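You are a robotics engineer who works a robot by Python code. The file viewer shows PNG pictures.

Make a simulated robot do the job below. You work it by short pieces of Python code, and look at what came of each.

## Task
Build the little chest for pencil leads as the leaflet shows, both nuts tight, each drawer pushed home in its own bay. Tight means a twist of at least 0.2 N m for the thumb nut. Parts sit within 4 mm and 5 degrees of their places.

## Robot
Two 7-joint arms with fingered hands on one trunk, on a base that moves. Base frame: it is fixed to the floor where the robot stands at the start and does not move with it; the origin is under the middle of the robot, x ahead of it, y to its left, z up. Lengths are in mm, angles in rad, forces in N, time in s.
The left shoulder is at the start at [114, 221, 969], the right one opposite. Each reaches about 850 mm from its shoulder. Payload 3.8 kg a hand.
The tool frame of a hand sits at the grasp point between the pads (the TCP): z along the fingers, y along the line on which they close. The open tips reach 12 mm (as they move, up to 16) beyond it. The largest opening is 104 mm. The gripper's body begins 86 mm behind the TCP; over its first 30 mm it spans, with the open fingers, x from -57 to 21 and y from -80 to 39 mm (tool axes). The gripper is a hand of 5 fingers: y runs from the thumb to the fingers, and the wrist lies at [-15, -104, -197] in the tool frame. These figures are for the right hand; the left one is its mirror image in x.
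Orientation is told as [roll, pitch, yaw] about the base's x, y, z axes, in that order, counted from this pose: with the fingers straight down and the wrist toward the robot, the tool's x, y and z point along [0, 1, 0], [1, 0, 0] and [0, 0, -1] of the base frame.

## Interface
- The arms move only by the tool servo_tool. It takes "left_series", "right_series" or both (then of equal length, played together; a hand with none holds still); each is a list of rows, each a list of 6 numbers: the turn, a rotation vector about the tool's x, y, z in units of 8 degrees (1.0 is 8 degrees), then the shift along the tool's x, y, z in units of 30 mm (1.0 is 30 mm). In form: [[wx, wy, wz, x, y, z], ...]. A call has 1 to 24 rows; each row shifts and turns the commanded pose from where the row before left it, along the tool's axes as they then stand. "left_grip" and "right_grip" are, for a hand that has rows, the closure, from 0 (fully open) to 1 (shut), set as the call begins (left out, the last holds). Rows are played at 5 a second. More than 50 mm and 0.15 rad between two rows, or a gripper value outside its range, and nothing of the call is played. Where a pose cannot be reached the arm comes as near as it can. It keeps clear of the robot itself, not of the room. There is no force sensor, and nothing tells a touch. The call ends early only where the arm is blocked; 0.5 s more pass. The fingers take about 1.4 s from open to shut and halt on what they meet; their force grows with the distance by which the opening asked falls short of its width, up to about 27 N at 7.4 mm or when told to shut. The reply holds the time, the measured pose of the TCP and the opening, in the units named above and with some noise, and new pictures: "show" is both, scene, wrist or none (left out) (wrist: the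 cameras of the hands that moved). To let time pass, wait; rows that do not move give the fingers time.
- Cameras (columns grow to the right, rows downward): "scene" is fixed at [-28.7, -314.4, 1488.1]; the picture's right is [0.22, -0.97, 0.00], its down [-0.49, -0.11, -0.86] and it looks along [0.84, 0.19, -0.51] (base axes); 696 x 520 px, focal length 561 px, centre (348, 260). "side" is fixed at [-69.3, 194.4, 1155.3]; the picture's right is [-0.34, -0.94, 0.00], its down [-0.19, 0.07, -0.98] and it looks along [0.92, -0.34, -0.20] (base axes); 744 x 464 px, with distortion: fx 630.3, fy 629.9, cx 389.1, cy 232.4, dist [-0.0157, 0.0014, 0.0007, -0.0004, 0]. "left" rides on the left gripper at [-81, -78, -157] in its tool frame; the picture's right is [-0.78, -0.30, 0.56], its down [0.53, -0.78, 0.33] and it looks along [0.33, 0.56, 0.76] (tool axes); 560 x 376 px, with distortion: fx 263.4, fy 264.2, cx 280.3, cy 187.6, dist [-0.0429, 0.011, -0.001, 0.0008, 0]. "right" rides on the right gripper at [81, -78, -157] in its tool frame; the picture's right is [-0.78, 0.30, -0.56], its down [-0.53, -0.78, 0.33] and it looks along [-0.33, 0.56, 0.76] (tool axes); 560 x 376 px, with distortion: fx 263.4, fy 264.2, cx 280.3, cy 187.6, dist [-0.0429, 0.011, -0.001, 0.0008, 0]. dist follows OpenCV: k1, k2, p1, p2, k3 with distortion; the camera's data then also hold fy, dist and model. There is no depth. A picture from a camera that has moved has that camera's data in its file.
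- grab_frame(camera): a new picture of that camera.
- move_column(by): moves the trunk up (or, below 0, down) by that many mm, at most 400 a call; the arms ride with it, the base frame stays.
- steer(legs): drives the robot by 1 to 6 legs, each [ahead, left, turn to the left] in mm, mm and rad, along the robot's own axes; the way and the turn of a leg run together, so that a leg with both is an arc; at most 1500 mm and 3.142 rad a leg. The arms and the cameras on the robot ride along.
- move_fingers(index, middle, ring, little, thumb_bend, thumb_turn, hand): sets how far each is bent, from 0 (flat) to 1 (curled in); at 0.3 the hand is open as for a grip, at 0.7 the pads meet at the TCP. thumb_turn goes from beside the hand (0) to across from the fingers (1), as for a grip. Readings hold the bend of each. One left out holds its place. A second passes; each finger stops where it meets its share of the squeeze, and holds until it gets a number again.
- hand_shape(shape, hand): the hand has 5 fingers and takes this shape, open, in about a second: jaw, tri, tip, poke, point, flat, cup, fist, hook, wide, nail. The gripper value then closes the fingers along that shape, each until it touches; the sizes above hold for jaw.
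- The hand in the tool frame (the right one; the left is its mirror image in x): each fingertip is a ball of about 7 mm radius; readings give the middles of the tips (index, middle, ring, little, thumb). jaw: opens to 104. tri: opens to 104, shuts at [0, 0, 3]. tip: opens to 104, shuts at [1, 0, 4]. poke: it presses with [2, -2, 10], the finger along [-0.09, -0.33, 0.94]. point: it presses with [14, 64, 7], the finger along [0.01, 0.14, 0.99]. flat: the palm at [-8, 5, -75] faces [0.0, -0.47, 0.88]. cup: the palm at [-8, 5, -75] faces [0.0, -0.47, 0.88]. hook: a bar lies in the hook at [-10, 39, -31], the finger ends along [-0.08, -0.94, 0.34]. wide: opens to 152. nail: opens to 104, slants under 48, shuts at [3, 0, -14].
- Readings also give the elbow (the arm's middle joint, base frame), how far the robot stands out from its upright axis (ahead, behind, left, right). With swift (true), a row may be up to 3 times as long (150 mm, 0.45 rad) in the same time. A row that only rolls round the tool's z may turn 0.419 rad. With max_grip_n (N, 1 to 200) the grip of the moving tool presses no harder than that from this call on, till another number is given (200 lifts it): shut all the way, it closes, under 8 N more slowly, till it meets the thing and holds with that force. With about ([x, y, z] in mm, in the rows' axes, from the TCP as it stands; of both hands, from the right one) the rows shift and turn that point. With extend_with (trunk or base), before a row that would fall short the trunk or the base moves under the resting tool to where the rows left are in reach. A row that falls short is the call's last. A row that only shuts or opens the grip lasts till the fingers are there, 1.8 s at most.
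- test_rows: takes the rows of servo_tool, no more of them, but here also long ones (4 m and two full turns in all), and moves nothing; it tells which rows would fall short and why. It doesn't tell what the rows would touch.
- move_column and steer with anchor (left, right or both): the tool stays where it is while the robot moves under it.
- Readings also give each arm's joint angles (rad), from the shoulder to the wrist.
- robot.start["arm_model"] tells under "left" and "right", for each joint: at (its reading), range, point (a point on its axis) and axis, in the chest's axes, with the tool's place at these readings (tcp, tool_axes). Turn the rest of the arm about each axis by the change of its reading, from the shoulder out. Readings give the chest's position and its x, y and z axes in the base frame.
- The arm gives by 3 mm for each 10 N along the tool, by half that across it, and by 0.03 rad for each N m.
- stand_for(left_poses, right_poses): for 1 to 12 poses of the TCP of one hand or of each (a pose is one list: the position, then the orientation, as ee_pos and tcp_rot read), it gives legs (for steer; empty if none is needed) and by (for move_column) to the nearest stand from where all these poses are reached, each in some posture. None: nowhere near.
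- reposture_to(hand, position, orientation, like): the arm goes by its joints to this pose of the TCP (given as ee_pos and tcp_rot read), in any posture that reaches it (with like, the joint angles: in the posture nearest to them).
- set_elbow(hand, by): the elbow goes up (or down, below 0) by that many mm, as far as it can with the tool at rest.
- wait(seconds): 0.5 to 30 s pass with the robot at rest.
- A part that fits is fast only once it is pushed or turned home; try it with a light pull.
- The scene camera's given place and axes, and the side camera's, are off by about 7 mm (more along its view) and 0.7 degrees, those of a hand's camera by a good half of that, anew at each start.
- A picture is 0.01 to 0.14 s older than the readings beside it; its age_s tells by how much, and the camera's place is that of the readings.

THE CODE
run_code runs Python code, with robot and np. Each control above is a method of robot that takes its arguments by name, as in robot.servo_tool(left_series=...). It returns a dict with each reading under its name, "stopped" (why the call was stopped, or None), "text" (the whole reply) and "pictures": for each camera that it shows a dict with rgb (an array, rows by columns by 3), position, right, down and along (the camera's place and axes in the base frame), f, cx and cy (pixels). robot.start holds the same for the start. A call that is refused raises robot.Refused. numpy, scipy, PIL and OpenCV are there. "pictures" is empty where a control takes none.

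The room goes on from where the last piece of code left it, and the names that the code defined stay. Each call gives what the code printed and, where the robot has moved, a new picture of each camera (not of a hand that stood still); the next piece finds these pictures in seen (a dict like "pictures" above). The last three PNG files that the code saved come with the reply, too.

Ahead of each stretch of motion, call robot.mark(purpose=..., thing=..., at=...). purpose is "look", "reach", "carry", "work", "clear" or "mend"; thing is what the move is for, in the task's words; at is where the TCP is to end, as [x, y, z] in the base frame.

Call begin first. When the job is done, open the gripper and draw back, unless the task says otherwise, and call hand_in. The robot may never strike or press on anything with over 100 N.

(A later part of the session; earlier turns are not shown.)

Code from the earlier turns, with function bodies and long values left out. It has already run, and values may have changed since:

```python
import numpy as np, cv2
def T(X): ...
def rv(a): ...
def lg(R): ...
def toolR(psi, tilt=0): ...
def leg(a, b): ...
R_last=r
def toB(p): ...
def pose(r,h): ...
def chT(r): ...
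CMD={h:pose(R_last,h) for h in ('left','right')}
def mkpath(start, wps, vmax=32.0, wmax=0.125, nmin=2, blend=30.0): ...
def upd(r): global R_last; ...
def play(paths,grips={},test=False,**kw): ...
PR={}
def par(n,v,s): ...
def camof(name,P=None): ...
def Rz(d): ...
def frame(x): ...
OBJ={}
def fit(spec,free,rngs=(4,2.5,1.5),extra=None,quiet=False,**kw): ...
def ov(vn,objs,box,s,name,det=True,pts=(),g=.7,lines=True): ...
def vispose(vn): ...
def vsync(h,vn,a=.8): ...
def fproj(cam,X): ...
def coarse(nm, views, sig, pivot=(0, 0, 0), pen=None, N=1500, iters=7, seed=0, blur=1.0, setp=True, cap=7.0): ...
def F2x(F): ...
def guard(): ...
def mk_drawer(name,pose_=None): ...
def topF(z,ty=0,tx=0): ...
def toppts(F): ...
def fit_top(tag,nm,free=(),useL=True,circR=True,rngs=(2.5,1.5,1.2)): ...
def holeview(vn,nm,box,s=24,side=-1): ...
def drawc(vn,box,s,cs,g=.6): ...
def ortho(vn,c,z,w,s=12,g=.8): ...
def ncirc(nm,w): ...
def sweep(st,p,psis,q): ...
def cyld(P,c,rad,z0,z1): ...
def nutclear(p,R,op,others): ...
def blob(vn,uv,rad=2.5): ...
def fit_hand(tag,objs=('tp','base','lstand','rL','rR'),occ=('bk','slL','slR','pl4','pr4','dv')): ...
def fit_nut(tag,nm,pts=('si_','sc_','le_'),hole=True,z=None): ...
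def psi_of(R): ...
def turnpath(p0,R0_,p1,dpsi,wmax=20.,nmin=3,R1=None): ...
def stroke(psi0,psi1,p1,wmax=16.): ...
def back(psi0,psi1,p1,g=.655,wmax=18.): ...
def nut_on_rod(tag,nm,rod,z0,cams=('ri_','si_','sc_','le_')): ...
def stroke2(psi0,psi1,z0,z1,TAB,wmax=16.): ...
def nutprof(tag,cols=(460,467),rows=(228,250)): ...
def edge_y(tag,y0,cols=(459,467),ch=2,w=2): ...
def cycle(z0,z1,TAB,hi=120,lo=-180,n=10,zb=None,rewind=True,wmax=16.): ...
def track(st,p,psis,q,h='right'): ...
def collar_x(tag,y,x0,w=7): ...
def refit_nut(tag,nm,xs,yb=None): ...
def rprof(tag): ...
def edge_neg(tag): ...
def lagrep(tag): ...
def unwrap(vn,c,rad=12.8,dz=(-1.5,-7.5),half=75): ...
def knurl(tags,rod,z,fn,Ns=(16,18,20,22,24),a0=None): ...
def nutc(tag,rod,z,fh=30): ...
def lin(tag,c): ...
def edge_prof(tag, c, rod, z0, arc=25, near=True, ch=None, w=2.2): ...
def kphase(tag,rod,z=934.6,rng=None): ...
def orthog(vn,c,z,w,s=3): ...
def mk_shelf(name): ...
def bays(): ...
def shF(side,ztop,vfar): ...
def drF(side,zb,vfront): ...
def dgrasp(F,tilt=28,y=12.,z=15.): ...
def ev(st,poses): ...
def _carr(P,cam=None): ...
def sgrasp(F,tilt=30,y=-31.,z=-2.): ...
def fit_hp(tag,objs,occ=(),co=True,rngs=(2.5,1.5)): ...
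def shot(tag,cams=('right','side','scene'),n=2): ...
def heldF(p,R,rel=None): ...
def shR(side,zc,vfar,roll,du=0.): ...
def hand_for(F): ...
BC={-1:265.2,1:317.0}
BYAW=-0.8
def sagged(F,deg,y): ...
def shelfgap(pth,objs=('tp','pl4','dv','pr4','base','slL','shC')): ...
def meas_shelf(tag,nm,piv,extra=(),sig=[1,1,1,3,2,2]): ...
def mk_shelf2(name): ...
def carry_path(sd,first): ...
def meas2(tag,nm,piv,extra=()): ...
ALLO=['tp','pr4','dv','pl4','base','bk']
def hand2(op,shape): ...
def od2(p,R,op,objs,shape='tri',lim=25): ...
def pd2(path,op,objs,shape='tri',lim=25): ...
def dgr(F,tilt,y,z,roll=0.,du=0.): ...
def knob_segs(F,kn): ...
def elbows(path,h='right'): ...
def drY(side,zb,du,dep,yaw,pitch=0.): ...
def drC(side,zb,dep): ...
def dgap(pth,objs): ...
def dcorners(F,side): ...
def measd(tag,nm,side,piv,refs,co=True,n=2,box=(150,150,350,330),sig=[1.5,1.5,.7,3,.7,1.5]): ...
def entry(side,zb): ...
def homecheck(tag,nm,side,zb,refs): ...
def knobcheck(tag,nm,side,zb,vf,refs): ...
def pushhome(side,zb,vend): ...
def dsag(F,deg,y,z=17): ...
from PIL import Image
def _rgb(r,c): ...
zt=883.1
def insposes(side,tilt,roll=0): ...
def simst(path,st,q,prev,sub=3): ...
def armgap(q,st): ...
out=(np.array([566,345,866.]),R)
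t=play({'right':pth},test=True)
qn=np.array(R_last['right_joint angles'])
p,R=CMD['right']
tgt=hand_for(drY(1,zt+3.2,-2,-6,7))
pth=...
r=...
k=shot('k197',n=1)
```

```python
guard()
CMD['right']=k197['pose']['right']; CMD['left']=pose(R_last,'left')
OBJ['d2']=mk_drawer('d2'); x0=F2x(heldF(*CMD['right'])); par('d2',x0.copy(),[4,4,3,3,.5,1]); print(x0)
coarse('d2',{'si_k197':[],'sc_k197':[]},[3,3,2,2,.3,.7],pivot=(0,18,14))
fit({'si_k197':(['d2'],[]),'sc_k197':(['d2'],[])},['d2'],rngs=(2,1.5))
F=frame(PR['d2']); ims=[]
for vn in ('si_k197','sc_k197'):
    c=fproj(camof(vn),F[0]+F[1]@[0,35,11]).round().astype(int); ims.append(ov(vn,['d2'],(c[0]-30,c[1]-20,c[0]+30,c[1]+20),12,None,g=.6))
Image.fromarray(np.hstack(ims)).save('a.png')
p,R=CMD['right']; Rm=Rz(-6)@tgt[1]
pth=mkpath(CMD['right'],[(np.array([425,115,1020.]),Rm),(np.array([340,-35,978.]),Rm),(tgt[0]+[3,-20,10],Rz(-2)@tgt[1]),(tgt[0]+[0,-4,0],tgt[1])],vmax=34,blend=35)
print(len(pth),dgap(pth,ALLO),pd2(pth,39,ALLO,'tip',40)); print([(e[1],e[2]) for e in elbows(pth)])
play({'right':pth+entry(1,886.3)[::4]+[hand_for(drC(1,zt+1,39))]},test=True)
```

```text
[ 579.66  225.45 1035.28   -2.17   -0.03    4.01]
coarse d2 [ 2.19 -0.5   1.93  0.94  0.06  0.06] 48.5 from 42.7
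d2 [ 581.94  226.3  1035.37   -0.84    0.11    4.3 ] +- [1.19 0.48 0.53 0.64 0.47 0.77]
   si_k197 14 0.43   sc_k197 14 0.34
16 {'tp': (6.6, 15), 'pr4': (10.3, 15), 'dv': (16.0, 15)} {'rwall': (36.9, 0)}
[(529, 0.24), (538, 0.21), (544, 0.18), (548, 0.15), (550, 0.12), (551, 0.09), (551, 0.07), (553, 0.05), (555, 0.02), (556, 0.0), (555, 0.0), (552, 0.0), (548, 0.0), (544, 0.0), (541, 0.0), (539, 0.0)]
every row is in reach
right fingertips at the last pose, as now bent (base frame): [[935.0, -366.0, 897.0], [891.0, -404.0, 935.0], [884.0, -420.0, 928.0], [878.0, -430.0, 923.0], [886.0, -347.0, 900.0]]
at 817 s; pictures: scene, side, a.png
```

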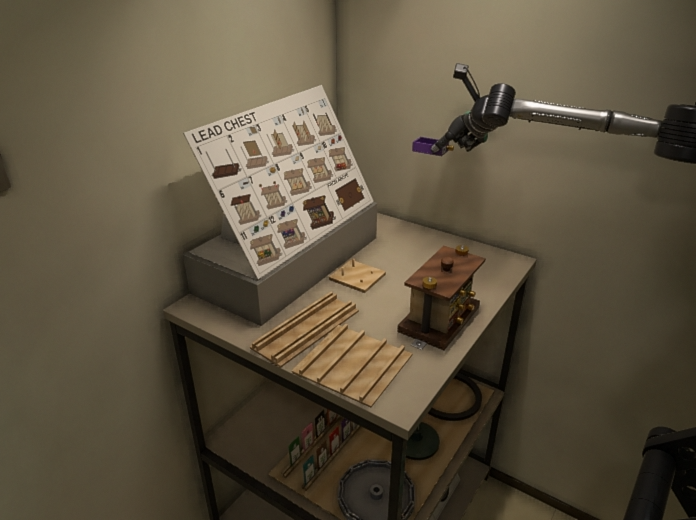

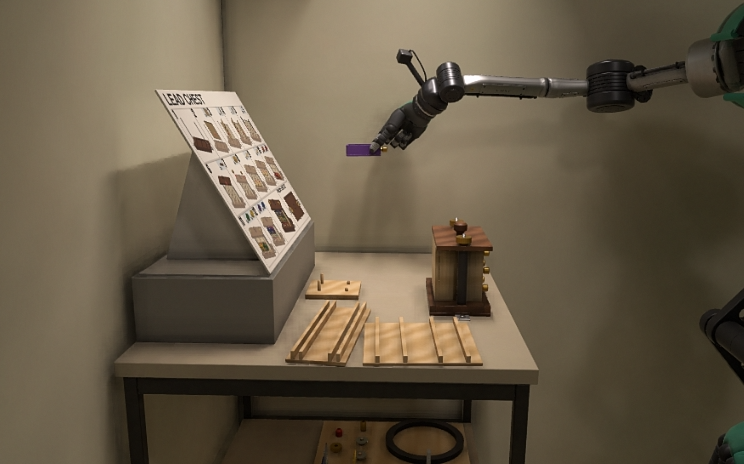

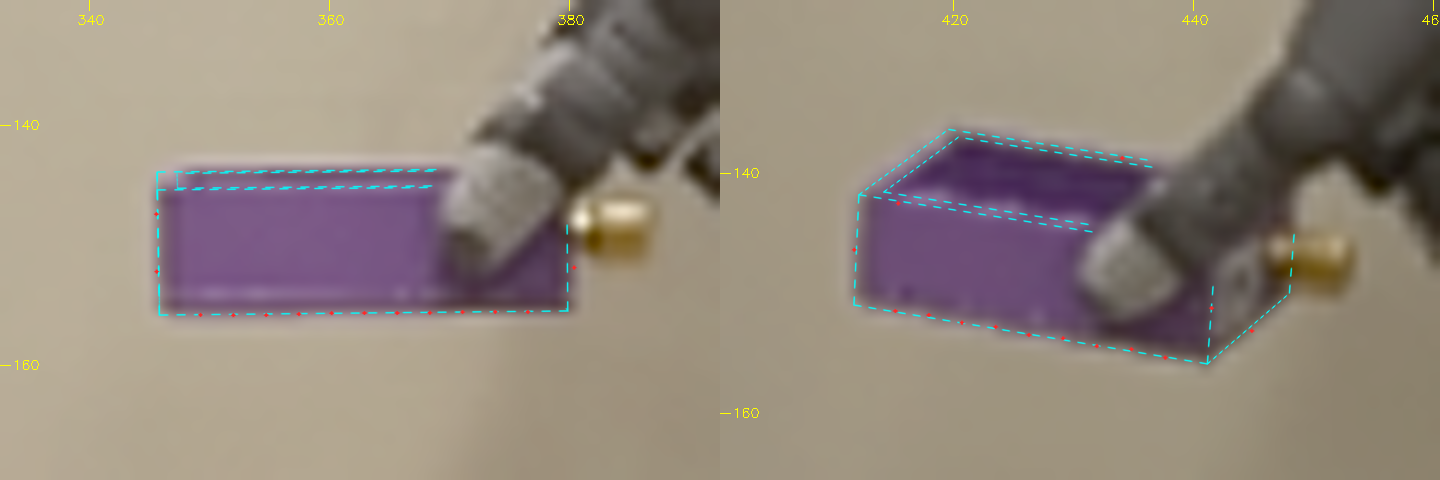

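```python
guard()
pv_,Rv_=vispose('ri_k195'); F2=dsag(frame(PR['purple']),1.1,18,14); REL=(Rv_.T@(F2[0]-pv_),Rv_.T@F2[1])
tgt=hand_for(drY(1,zt+3.0,-2,-8,7)); Rm=Rz(-6)@tgt[1]
pth=mkpath(CMD['right'],[(np.array([425,115,1020.]),Rm),(np.array([340,-37,978.]),Rm),(tgt[0]+[3,-20,8],Rz(-2)@tgt[1]),tgt],vmax=32,blend=30)
pth=pth[:-1]+[(tgt[0]+[0,-2,0],tgt[1]),tgt]
print(len(pth),dgap(pth,ALLO),[ (a[0]-tgt[0]).round(1).tolist() for a in pth[-6:]])
t=play({'right':pth},test=True)
if 'every row' in t['text']:
    robot.mark(purpose='carry',thing='purple drawer',at=toB(tgt[0]))
    play({'right':pth})
    pv,Rv=measd('k198','d2',1,18,[],sig=[1,1,.6,2,.3,1])
```

```text
18 {'tp': (6.8, 16), 'pr4': (8.4, 17), 'dv': (14.0, 17)} [[19.4, -4.1, 70.1], [10.9, -14.5, 46.6], [5.1, -14.0, 19.5], [1.4, -9.4, 3.8], [0.0, -2.0, 0.0], [0.0, 0.0, 0.0]]
every row is in reach
right fingertips at the last pose, as now bent (base frame): [[924.0, -411.0, 899.0], [884.0, -454.0, 938.0], [879.0, -470.0, 931.0], [875.0, -481.0, 927.0], [872.0, -398.0, 902.0]]
right t 820.8 pos [323.26 -27.11 901.8 ] err [ 0.12 -0.51 -0.33] rot err deg [ 0.04 -0.25  0.05] w 37.2 q [1.47, 0.899, -2.131, 2.241, -2.871, 1.712, 0.188] elbow [ 525.3  -242.81 1192.7 ] chest [  81.63 -463.89 1240.4 ]  
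hp coarse [-0.11  0.09  2.09 -0.27  0.09  0.04] 157.0 from 114.9
hp_ri_k198 [-0.22  0.26  1.95 -0.27  0.09  0.04] +- [0.14 0.14 0.2  0.08 0.06 0.07]
   ri_k198 345 0.44
vis [322.98 -26.82 903.75] d [-0.16 -0.22  1.62] rot [-0.23 -0.16  0.09]
pred [323.54 -42.01 887.78  -0.24  -0.13   6.29]
coarse d2 [-0.09  0.29 -0.09 -0.14  0.63 -0.04] 114.5 from 113.2
d2 [323.63 -41.34 886.95  -0.51   0.19   6.13] +- [0.17 0.13 0.26 0.23 0.22 0.19]
   ri_k198 214 0.88   si_k198 14 0.81   sc_k198 18 0.83
tips [ 26.95  18.32  14.39 -26.09  16.81  16.75]
far corners (du,depth,z) Lbot [ -0.08 -13.61 886.38] Ltop [ -0.03 -13.41 908.48] Rbot [ -1.91  -7.63 886.23] Rtop [ -1.86  -7.42 908.33]
at 822 s; pictures: scene, right, side, a.png, b.png
```

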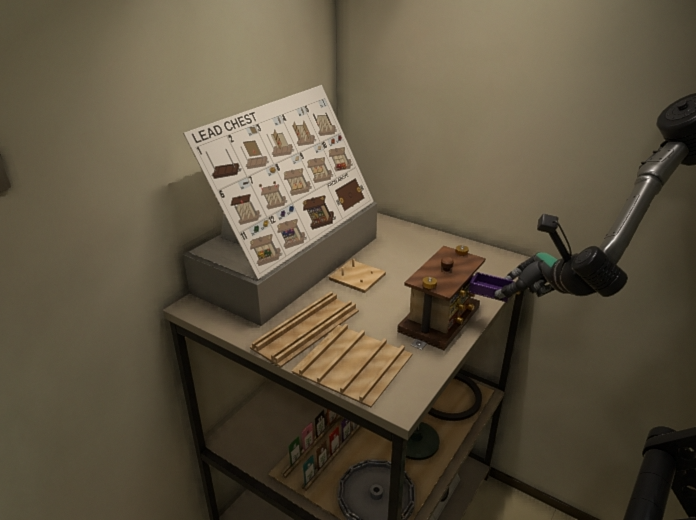

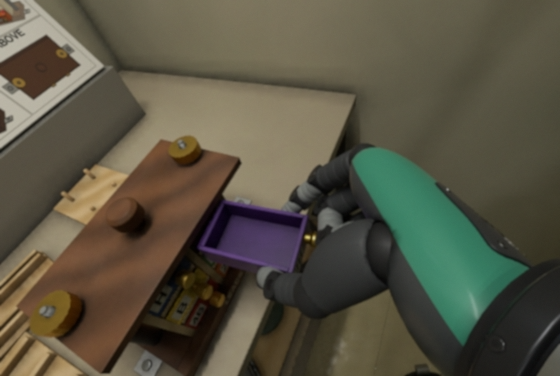

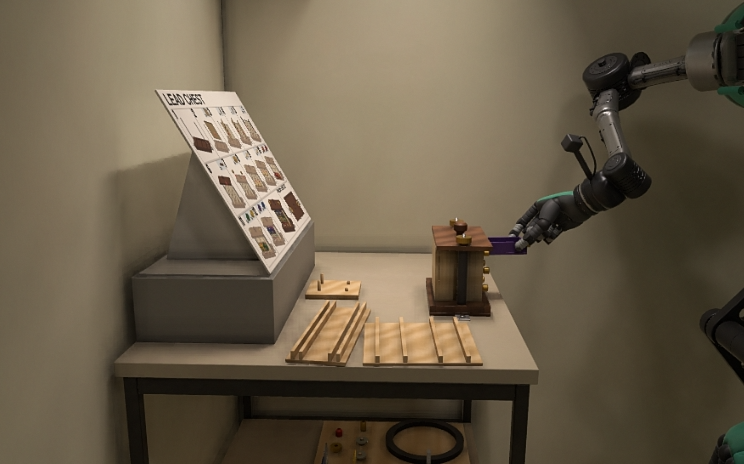

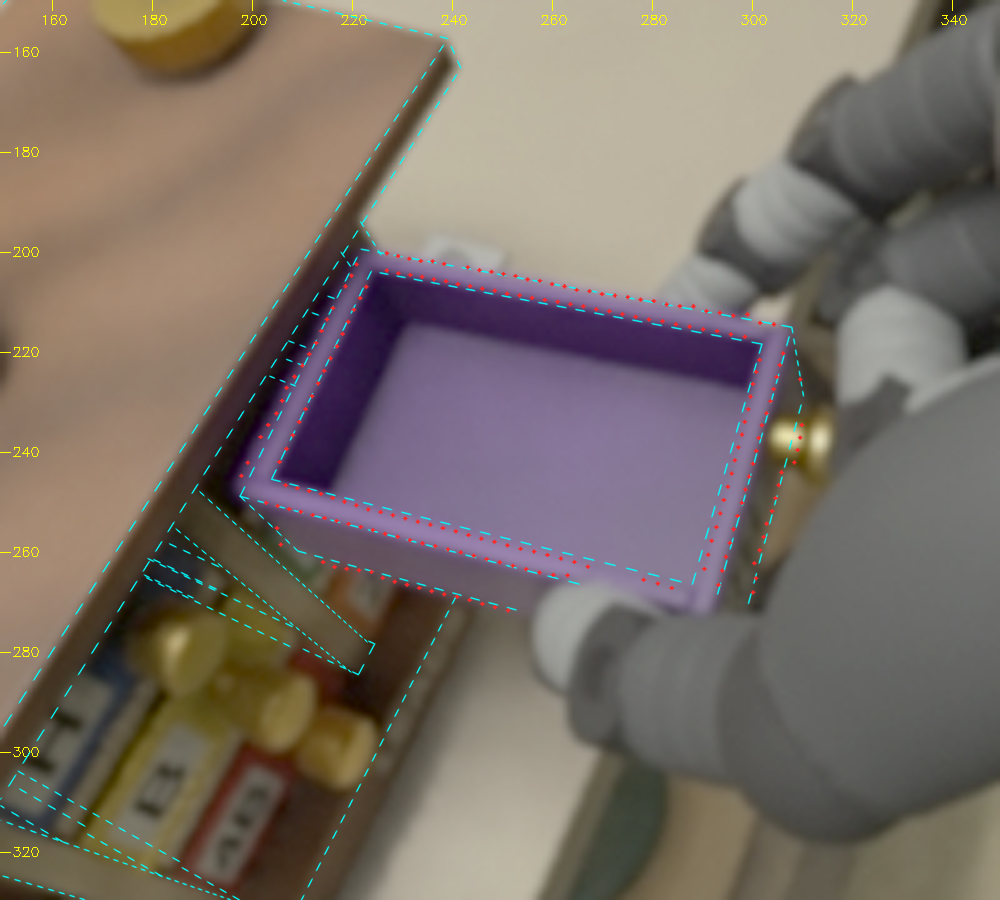

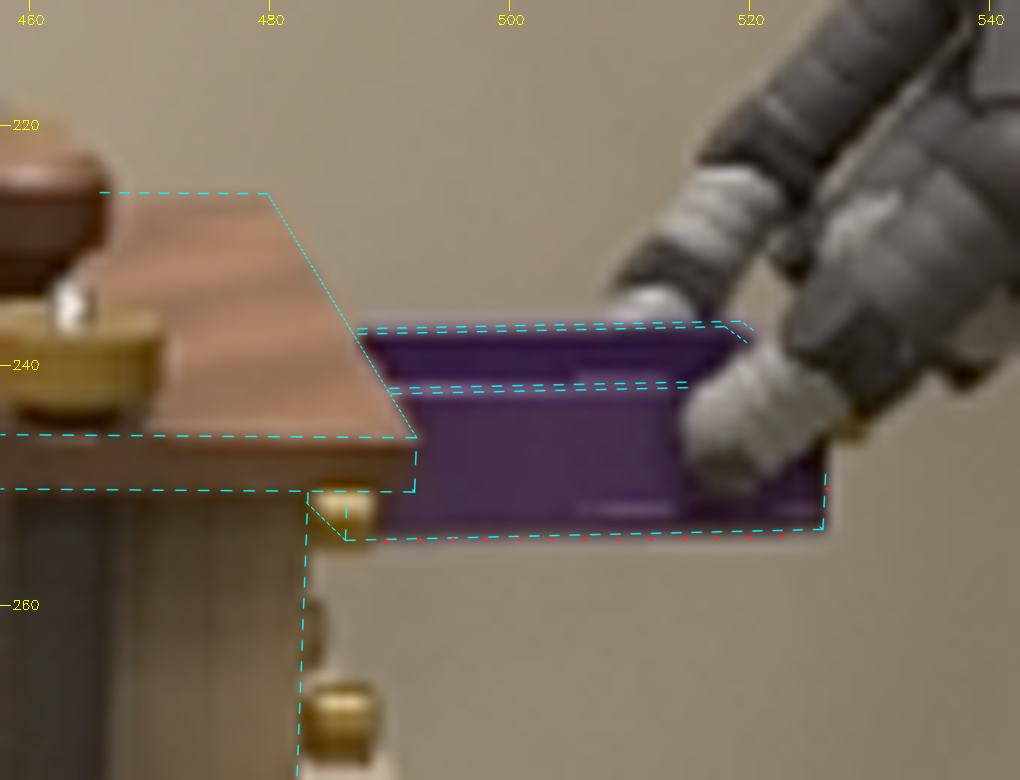

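```python
guard()
x=PR['d2'].copy(); x[2]-=.2; x[3]=-.5; x[4]=0
F=frame(x); REL=(Rv.T@(F[0]-pv),Rv.T@F[1])
vsync('right','ri_k198',1.)
pth=[hand_for(drY(1,886.0,-2.2,-5.5,7))]+entry(1,886.0)
t=play({'right':pth},test=True)
if 'every row' in t['text']:
    robot.mark(purpose='carry',thing='purple drawer',at=toB(pth[-1][0]))
    play({'right':pth})
    pv,Rv=measd('k199','d2',1,18,[],co=False,n=1,sig=[1,1,.6,2,.3,1])
```

```text
every row is in reach
right fingertips at the last pose, as now bent (base frame): [[928.0, -389.0, 899.0], [885.0, -429.0, 937.0], [878.0, -444.0, 930.0], [873.0, -455.0, 926.0], [878.0, -372.0, 902.0]]
right t 824.2 pos [319.99  -3.78 901.5 ] err [ 1.1  -1.08 -1.62] rot err deg [ 0.16  0.23 -0.07] w 37.0 q [1.47, 0.803, -2.079, 2.129, -2.759, 1.745, 0.236] elbow [ 506.32 -225.46 1189.6 ] chest [  81.72 -463.86 1240.3 ]  
hp coarse [-0.43  0.9   2.17 -0.31  0.1   0.17] 125.7 from 83.5
hp_ri_k199 [-0.7   1.2   1.88 -0.32  0.01  0.08] +- [0.15 0.13 0.19 0.08 0.1  0.08]
   ri_k199 309 0.41
vis [319.28  -2.58 903.38] d [0.4  0.11 0.26] rot [-0.17  0.24  0.  ]
pred [318.48 -16.99 886.31  -0.16   0.24   0.7 ]
d2 [318.32 -18.14 886.04  -0.74   0.08   0.91] +- [0.18 0.12 0.23 0.3  0.23 0.23]
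   ri_k199 139 0.82   si_k199 11 0.79   sc_k199 7 0.62
tips [ 26.68  17.48  12.42 -27.33  16.06  15.62]
far corners (du,depth,z) Lbot [  0.75  12.01 885.13] Ltop [  0.77  12.3  907.23] Rbot [ -0.78  13.99 885.07] Rtop [ -0.76  14.27 907.17]
at 825 s; pictures: scene, right, side, a.png, b.png
```

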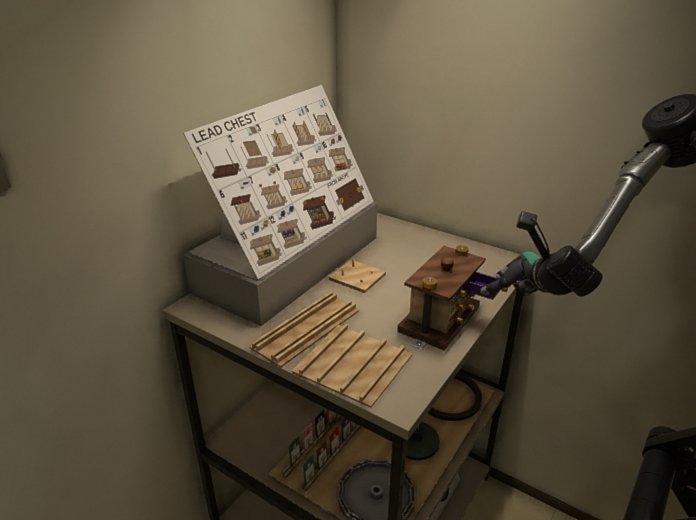

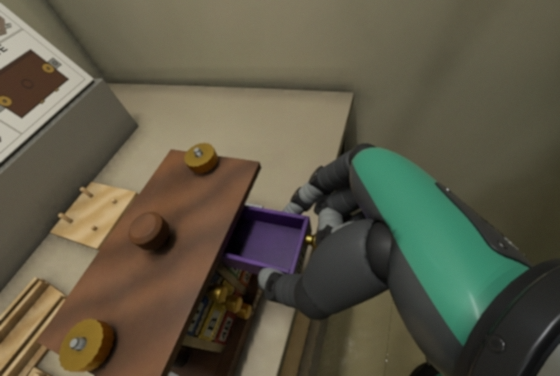

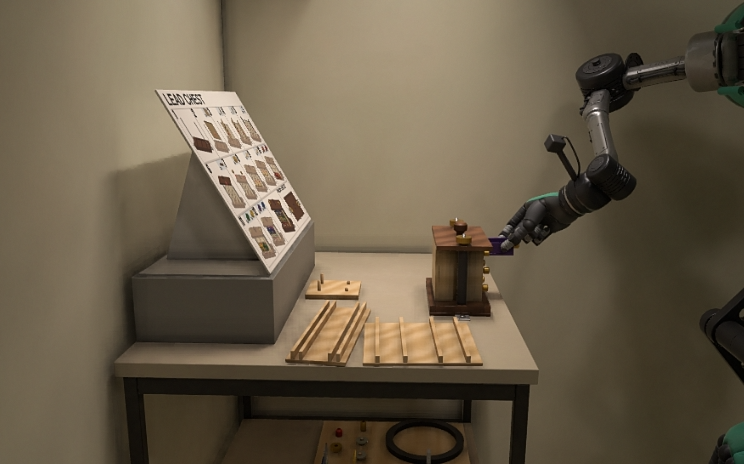

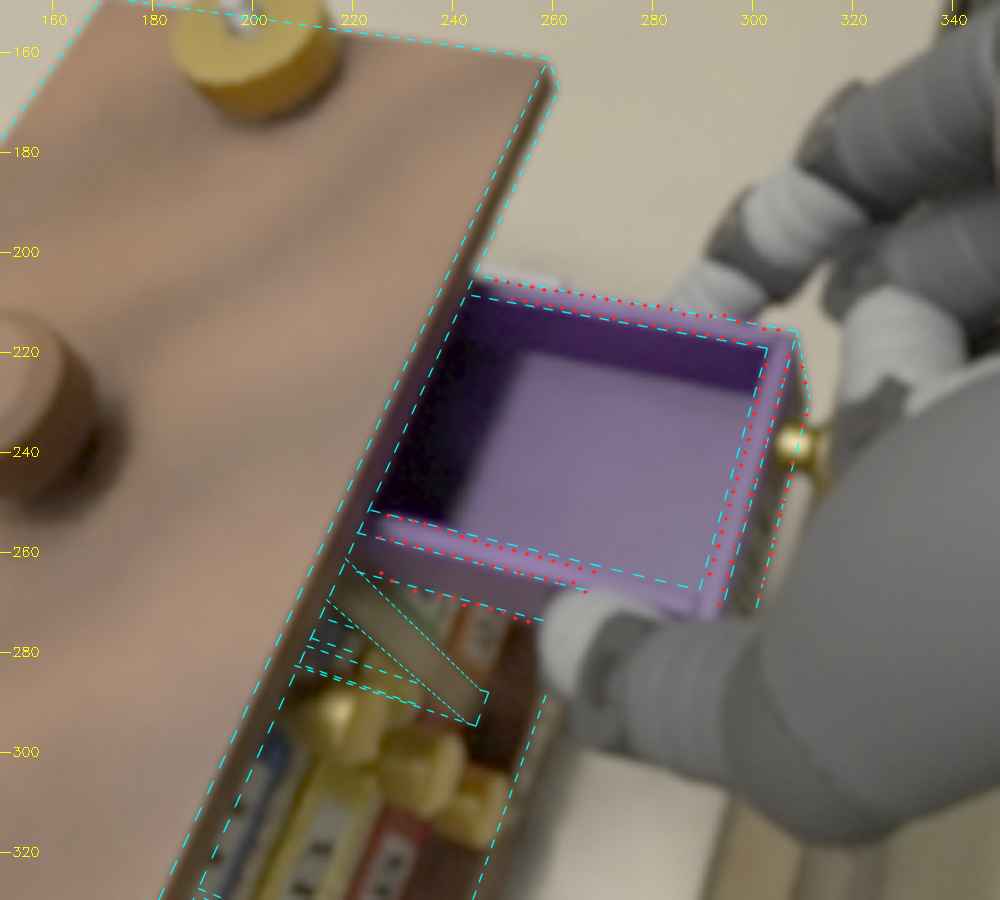

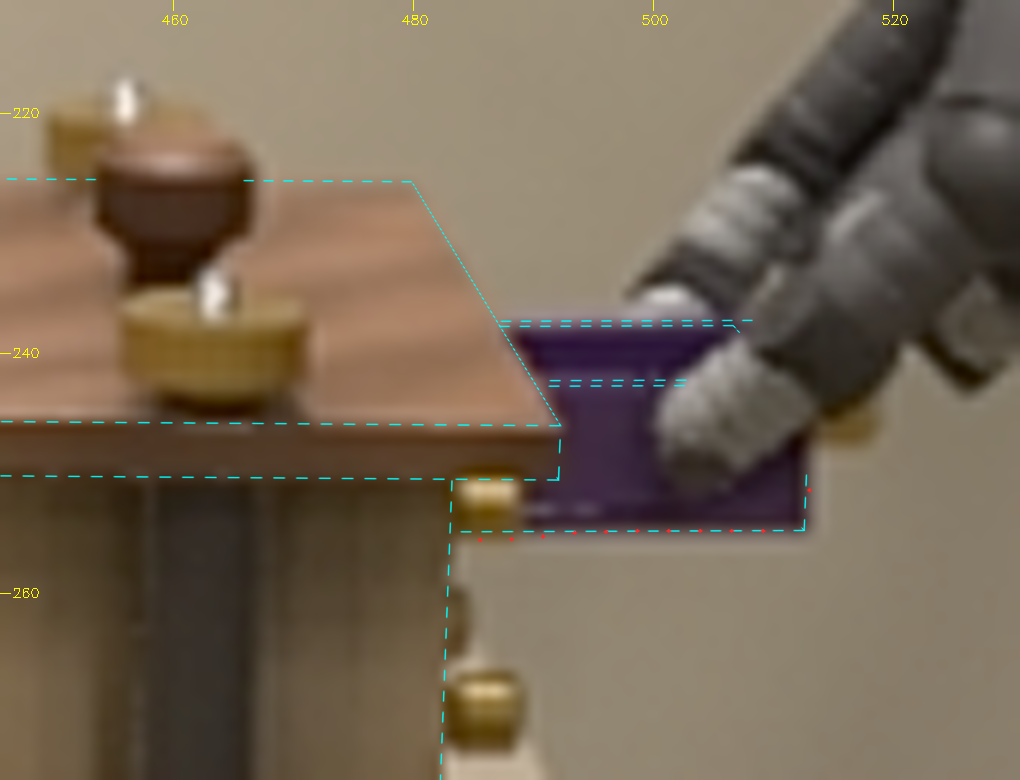

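```python
guard()
x=PR['d2'].copy(); x[3]=-.5; x[4]=0
F=frame(x); REL=(Rv.T@(F[0]-pv),Rv.T@F[1])
vsync('right','ri_k199',.8)
wp=[hand_for(drY(1,885.0,-.8,22,.4)),hand_for(drC(1,883.9,39.5))]
pth=mkpath(CMD['right'],wp,vmax=8,blend=4)
print(od2(*pth[-1],39,ALLO,'tip'),od2(*pth[-1],46,ALLO,'tip'),pth[-1][0])
robot.mark(purpose='carry',thing='purple drawer',at=toB(pth[-1][0]))
play({'right':pth})
pv,Rv=measd('k200','d2',1,18,[],co=False,n=1,sig=[1,1,.6,1,.3,1])
```

```text
{'tp': 6.8, 'pr4': 7.2, 'dv': 9.5} {'tp': 6.8, 'pr4': 7.4, 'dv': 9.6} [317.96  23.39 901.38]
right t 826.6 pos [319.21  23.15 900.  ] err [ 1.24 -0.23 -1.38] rot err deg [ 0.62 -0.31  0.05] w 37.0 q [1.461, 0.752, -2.046, 2.03, -2.73, 1.724, 0.225] elbow [ 494.1 -212.2 1185.2] chest [  81.63 -463.89 1240.3 ]  
hp coarse [-0.54 -0.03  1.42 -0.16  0.15 -0.03] 125.5 from 112.8
hp_ri_k200 [-0.72  0.13  1.35 -0.2   0.09 -0.07] +- [0.13 0.11 0.18 0.08 0.11 0.08]
   ri_k200 280 0.43
vis [318.52  23.19 901.3 ] d [ 0.56 -0.2  -0.09] rot [ 0.3  -0.24 -0.07]
pred [317.15   7.92 883.73   0.31  -0.24  -0.87]
d2 [316.6    8.13 884.29   1.45  -0.6   -1.2 ] +- [0.18 0.13 0.27 0.34 0.26 0.32]
   ri_k200 84 1.08   si_k200 6 0.49   sc_k200 3 0.99
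tips [ 27.22  17.71  11.22 -26.75  16.05  14.88]
far corners (du,depth,z) Lbot [  1.33  39.08 885.9 ] Ltop [  1.09  38.53 907.99] Rbot [ -0.19  39.43 886.36] Rtop [ -0.42  38.87 908.45]
at 827 s; pictures: scene, right, side, a.png, b.png
```

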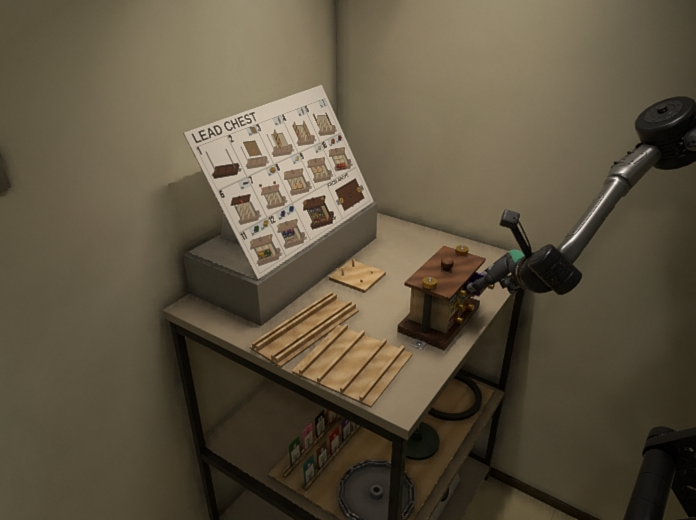

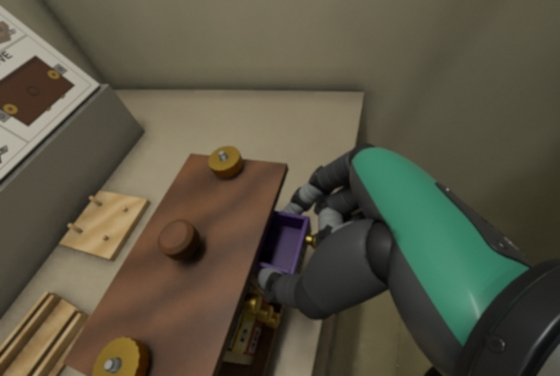

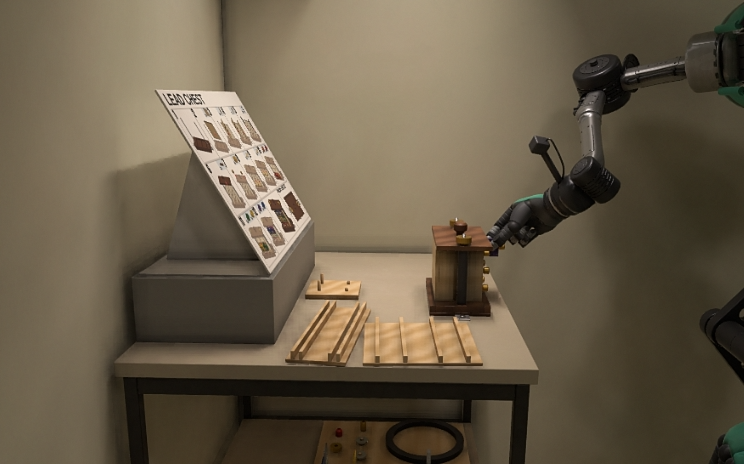

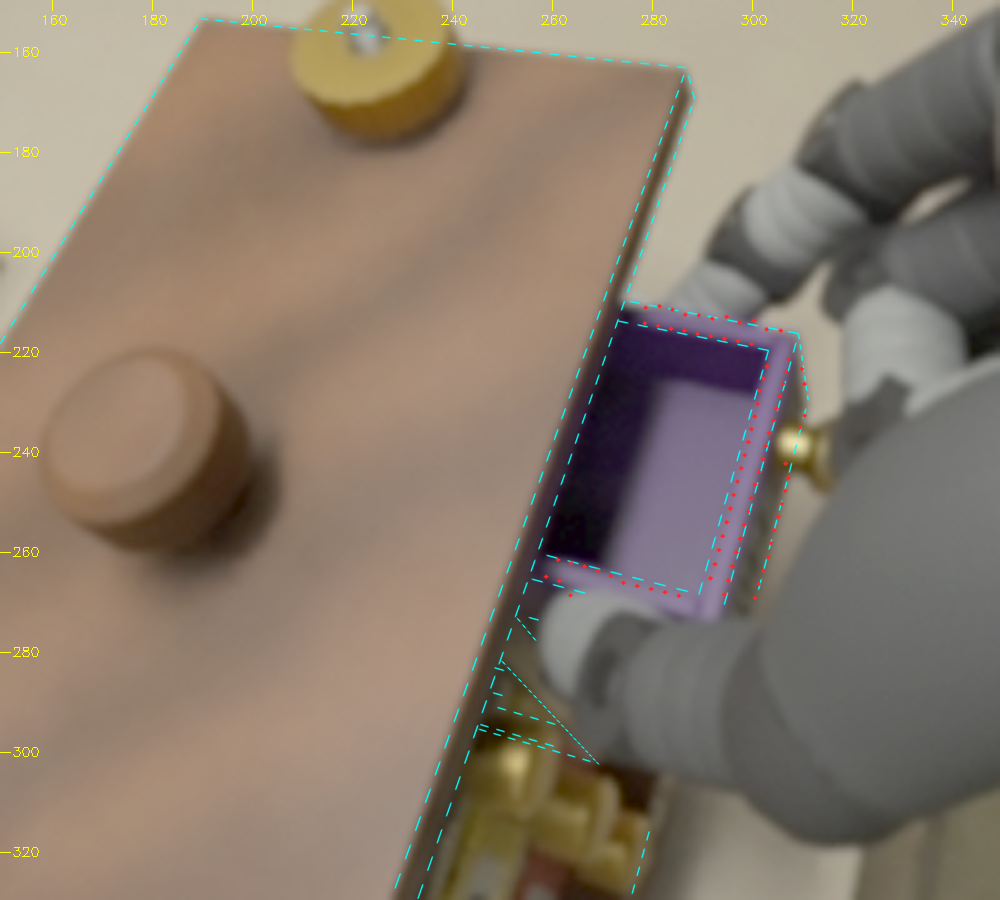

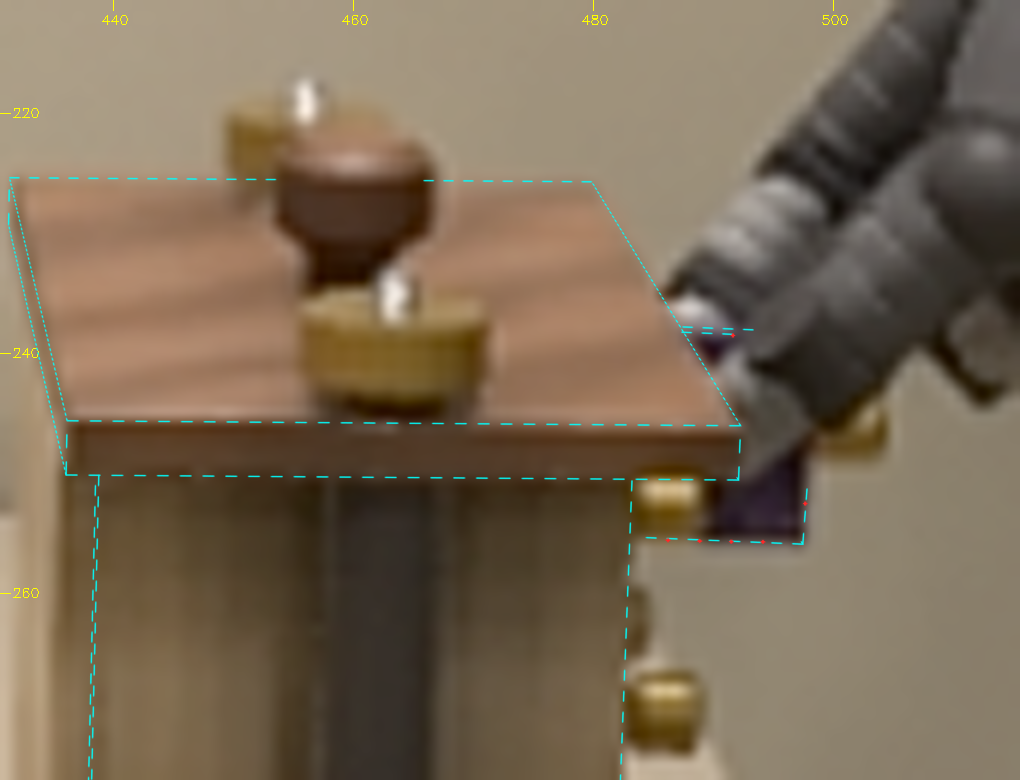

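```python
guard()
p,R=CMD['right']; vf=8.1
Rp=Rz(BYAW)@toolR(0,32)
end=(np.array([BC[1]+8.3,vf-30,zt+15.5]),Rp)
Rh=R@rv(.5*lg(R.T@Rp))
pth=[(p,R),(p+[-.3,-.5,0],R)]+mkpath((p+[-.3,-.5,0],R),[(p+[-.5,-16,2],R),(p+[0,-31,1],Rh),end],vmax=12,wmax=.08,blend=6)
print(pd2(pth,46,ALLO,'tip'),len(pth))
t=play({'right':pth},test=True)
if 'every row' in t['text']:
    robot.mark(purpose='clear',thing='purple drawer',at=toB(end[0]))
    play({'right':pth},{'right':.54})
    pv,Rv=knobcheck('k201','d3',1,zt,vf,[])
```

```text
{'tp': (6.8, 0), 'pr4': (7.4, 0), 'dv': (9.6, 0)} 8
every row is in reach
right fingertips at the last pose, as now bent (base frame): [[926.0, -412.0, 893.0], [884.0, -439.0, 942.0], [877.0, -456.0, 939.0], [871.0, -467.0, 937.0], [876.0, -393.0, 894.0]]
right t 830.0 pos [326.87 -22.77 896.7 ] err [ 1.57 -0.87 -1.9 ] rot err deg [ 0.6  -0.24 -0.13] w 47.3 q [1.491, 0.806, -2.021, 2.119, -2.538, 1.784, 0.073] elbow [ 502.76 -225.94 1194.8 ] chest [  81.66 -463.98 1240.3 ]  
hp coarse [-0.12  0.84  1.66 -0.21 -0.03  0.05] 138.1 from 89.7
hp_ri_k201 [-0.15  0.91  1.68 -0.28  0.07 -0.02] +- [0.17 0.11 0.22 0.08 0.11 0.08]
   ri_k201 285 0.4
vis [326.7  -21.81 898.33] d [ 1.4   0.09 -0.27] rot [ 0.32 -0.17 -0.15]
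coarse d3 [ 0.23 -0.1   0.23 -0.61  0.02 -0.01] 57.9 from 56.0
d3 [316.86   8.12 884.34   0.38  -0.03  -0.69] +- [0.15 0.15 0.27 0.38 0.22 0.27]
   ri_k201 113 1.09   si_k201 9 0.6
knob end [325.38  -7.06 895.74] tips [358.35 -19.82 894.45 294.74 -19.73 895.79]
at 831 s; pictures: scene, right, side, a.png
```

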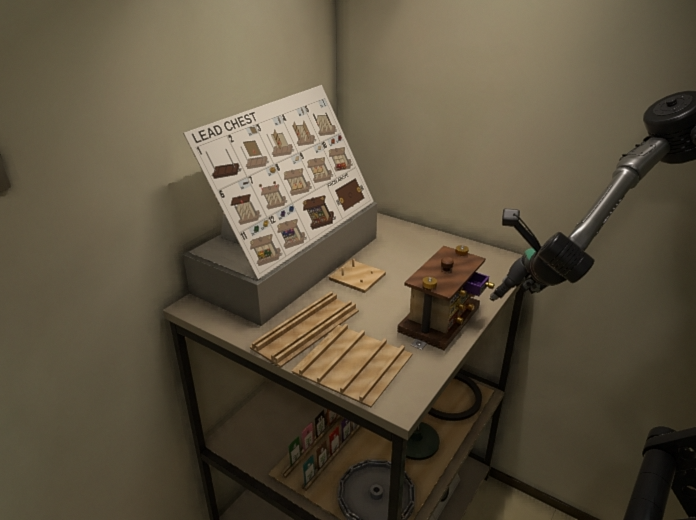

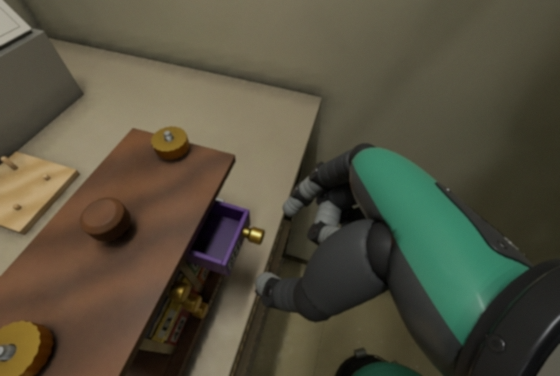

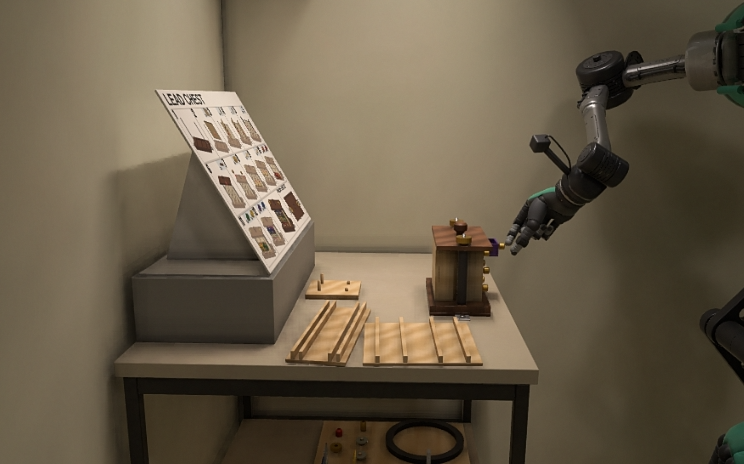

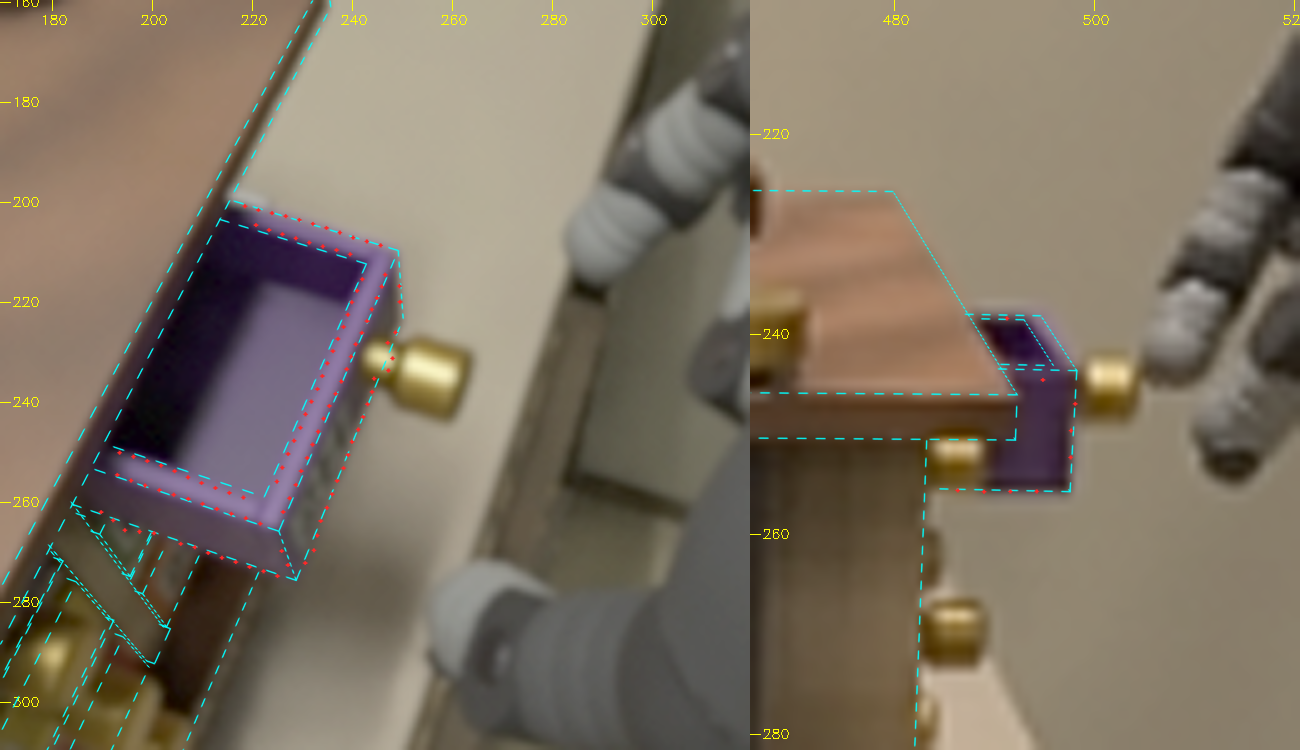

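```python
guard()
vsync('right','ri_k201',.9)
p,R=CMD['right']; R=Rp
s0=(np.array([325.7,p[1]+.3,898.5]),R)
e0=(np.array([326.0,22.6,898.4]),R)
print(od2(*e0,3,ALLO,'tip'))
robot.mark(purpose='work',thing='purple drawer',at=toB(e0[0]))
play({'right':[(.5*(p+s0[0]),R),s0,s0,s0,s0]+mkpath(s0,[e0],vmax=7.5)},{'right':.98})
pv,Rv=homecheck('k202','purple_in',1,zt,[])
```

```text
{'tp': 6.0, 'pr4': 9.2, 'dv': 21.6}
right t 833.6 pos [326.    21.53 897.2 ] err [ 0.   -1.07 -1.2 ] rot err deg [ 0.26  0.23 -0.13] w 1.8 q [1.497, 0.752, -1.983, 1.969, -2.501, 1.709, -0.009] elbow [ 492.09 -214.23 1194.6 ] chest [  81.71 -464.39 1240.3 ]  
hp coarse [-0.42 -0.59  1.05 -0.24  0.13  0.41] 145.9 from 137.1
hp_ri_k202 [-0.72 -0.83  1.04 -0.22  0.07  0.11] +- [0.32 0.24 0.3  0.13 0.13 0.1 ]
   ri_k202 153 0.37
vis [325.3   20.81 898.24] d [-0.7  -1.79 -0.16] rot [ 0.07  0.29 -0.02]
tips [333.83  23.95 894.69 316.41  22.36 895.63] [ 0.9  8.5  4.7 -0.2 -8.9  3. ]
at 834 s; pictures: scene, right, side, a.png
```

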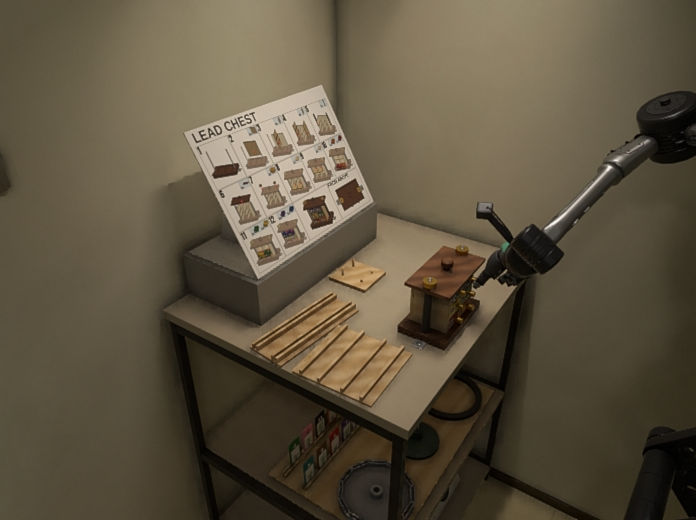

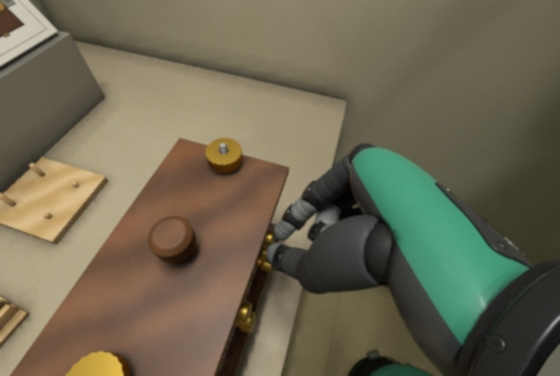

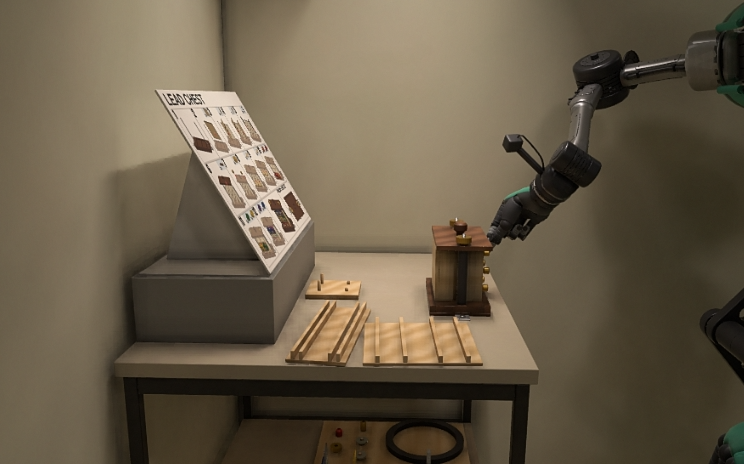

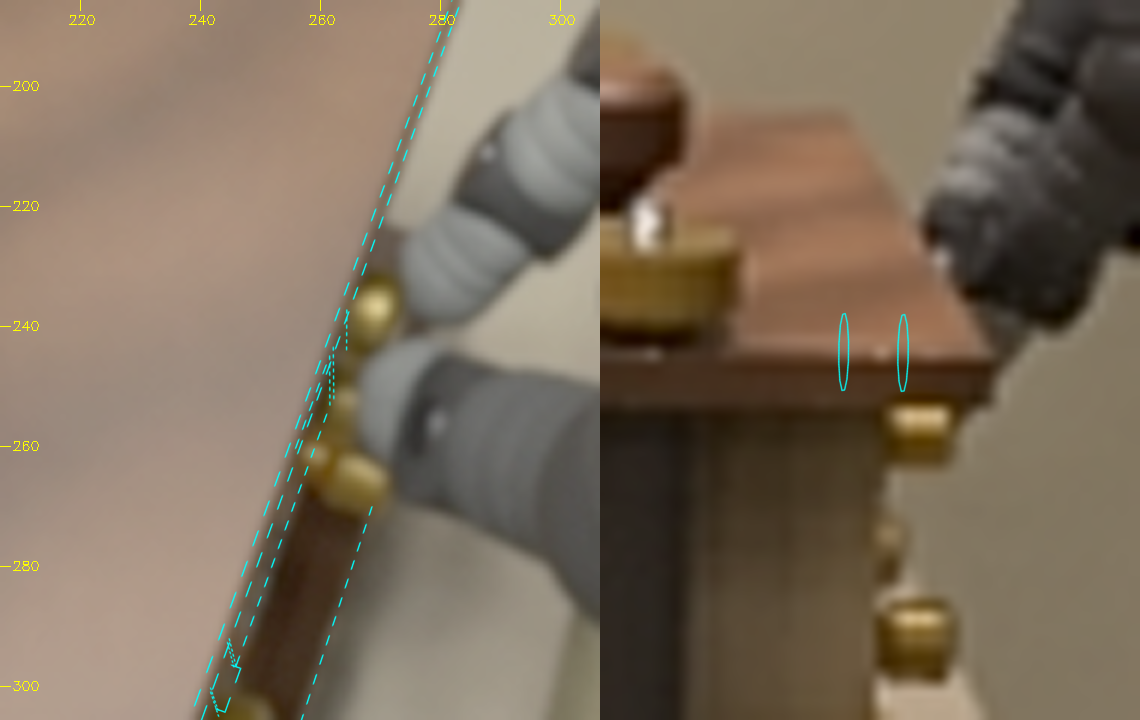

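```python
guard()
PR['purple_in'][1]=41.8
p,R=CMD['right']
for tl,yw,P in ((36,0,[305,-105,880]),(38,0,[300,-105,880]),(40,0,[300,-100,875])):
    Rf=Rz(yw)@toolR(0,tl)
    pth=mkpath(CMD['right'],[(p+[0,-25,1],R),(np.array(P,float),Rf)],vmax=28,blend=15)
    print(tl,[e[1:] for e in elbows(pth)],np.array(P)+Rf@[81,-78,-157]); play({'right':pth},test=True)
```

```text
36 [(506, 0.28), (512, 0.24), (515, 0.2), (517, 0.16), (518, 0.11), (518, 0.08), (518, 0.06)] [ 227.   -131.75 1054.63]
every row is in reach
right fingertips at the last pose, as now bent (base frame): [[862.0, -474.0, 876.0], [836.0, -505.0, 911.0], [827.0, -521.0, 909.0], [821.0, -533.0, 907.0], [845.0, -469.0, 876.0]]
38 [(506, 0.28), (512, 0.24), (514, 0.2), (515, 0.15), (515, 0.1), (515, 0.06), (514, 0.04)] [ 222.   -137.83 1053.59]
every row is in reach
right fingertips at the last pose, as now bent (base frame): [[857.0, -473.0, 876.0], [832.0, -505.0, 910.0], [822.0, -521.0, 907.0], [816.0, -532.0, 904.0], [840.0, -468.0, 876.0]]
40 [(506, 0.28), (511, 0.24), (514, 0.2), (515, 0.15), (514, 0.1), (513, 0.06), (513, 0.05)] [ 222.   -138.87 1047.33]
every row is in reach
right fingertips at the last pose, as now bent (base frame): [[859.0, -468.0, 871.0], [833.0, -501.0, 904.0], [824.0, -517.0, 900.0], [817.0, -528.0, 897.0], [842.0, -463.0, 871.0]]
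at 834 s; pictures: scene, side
```

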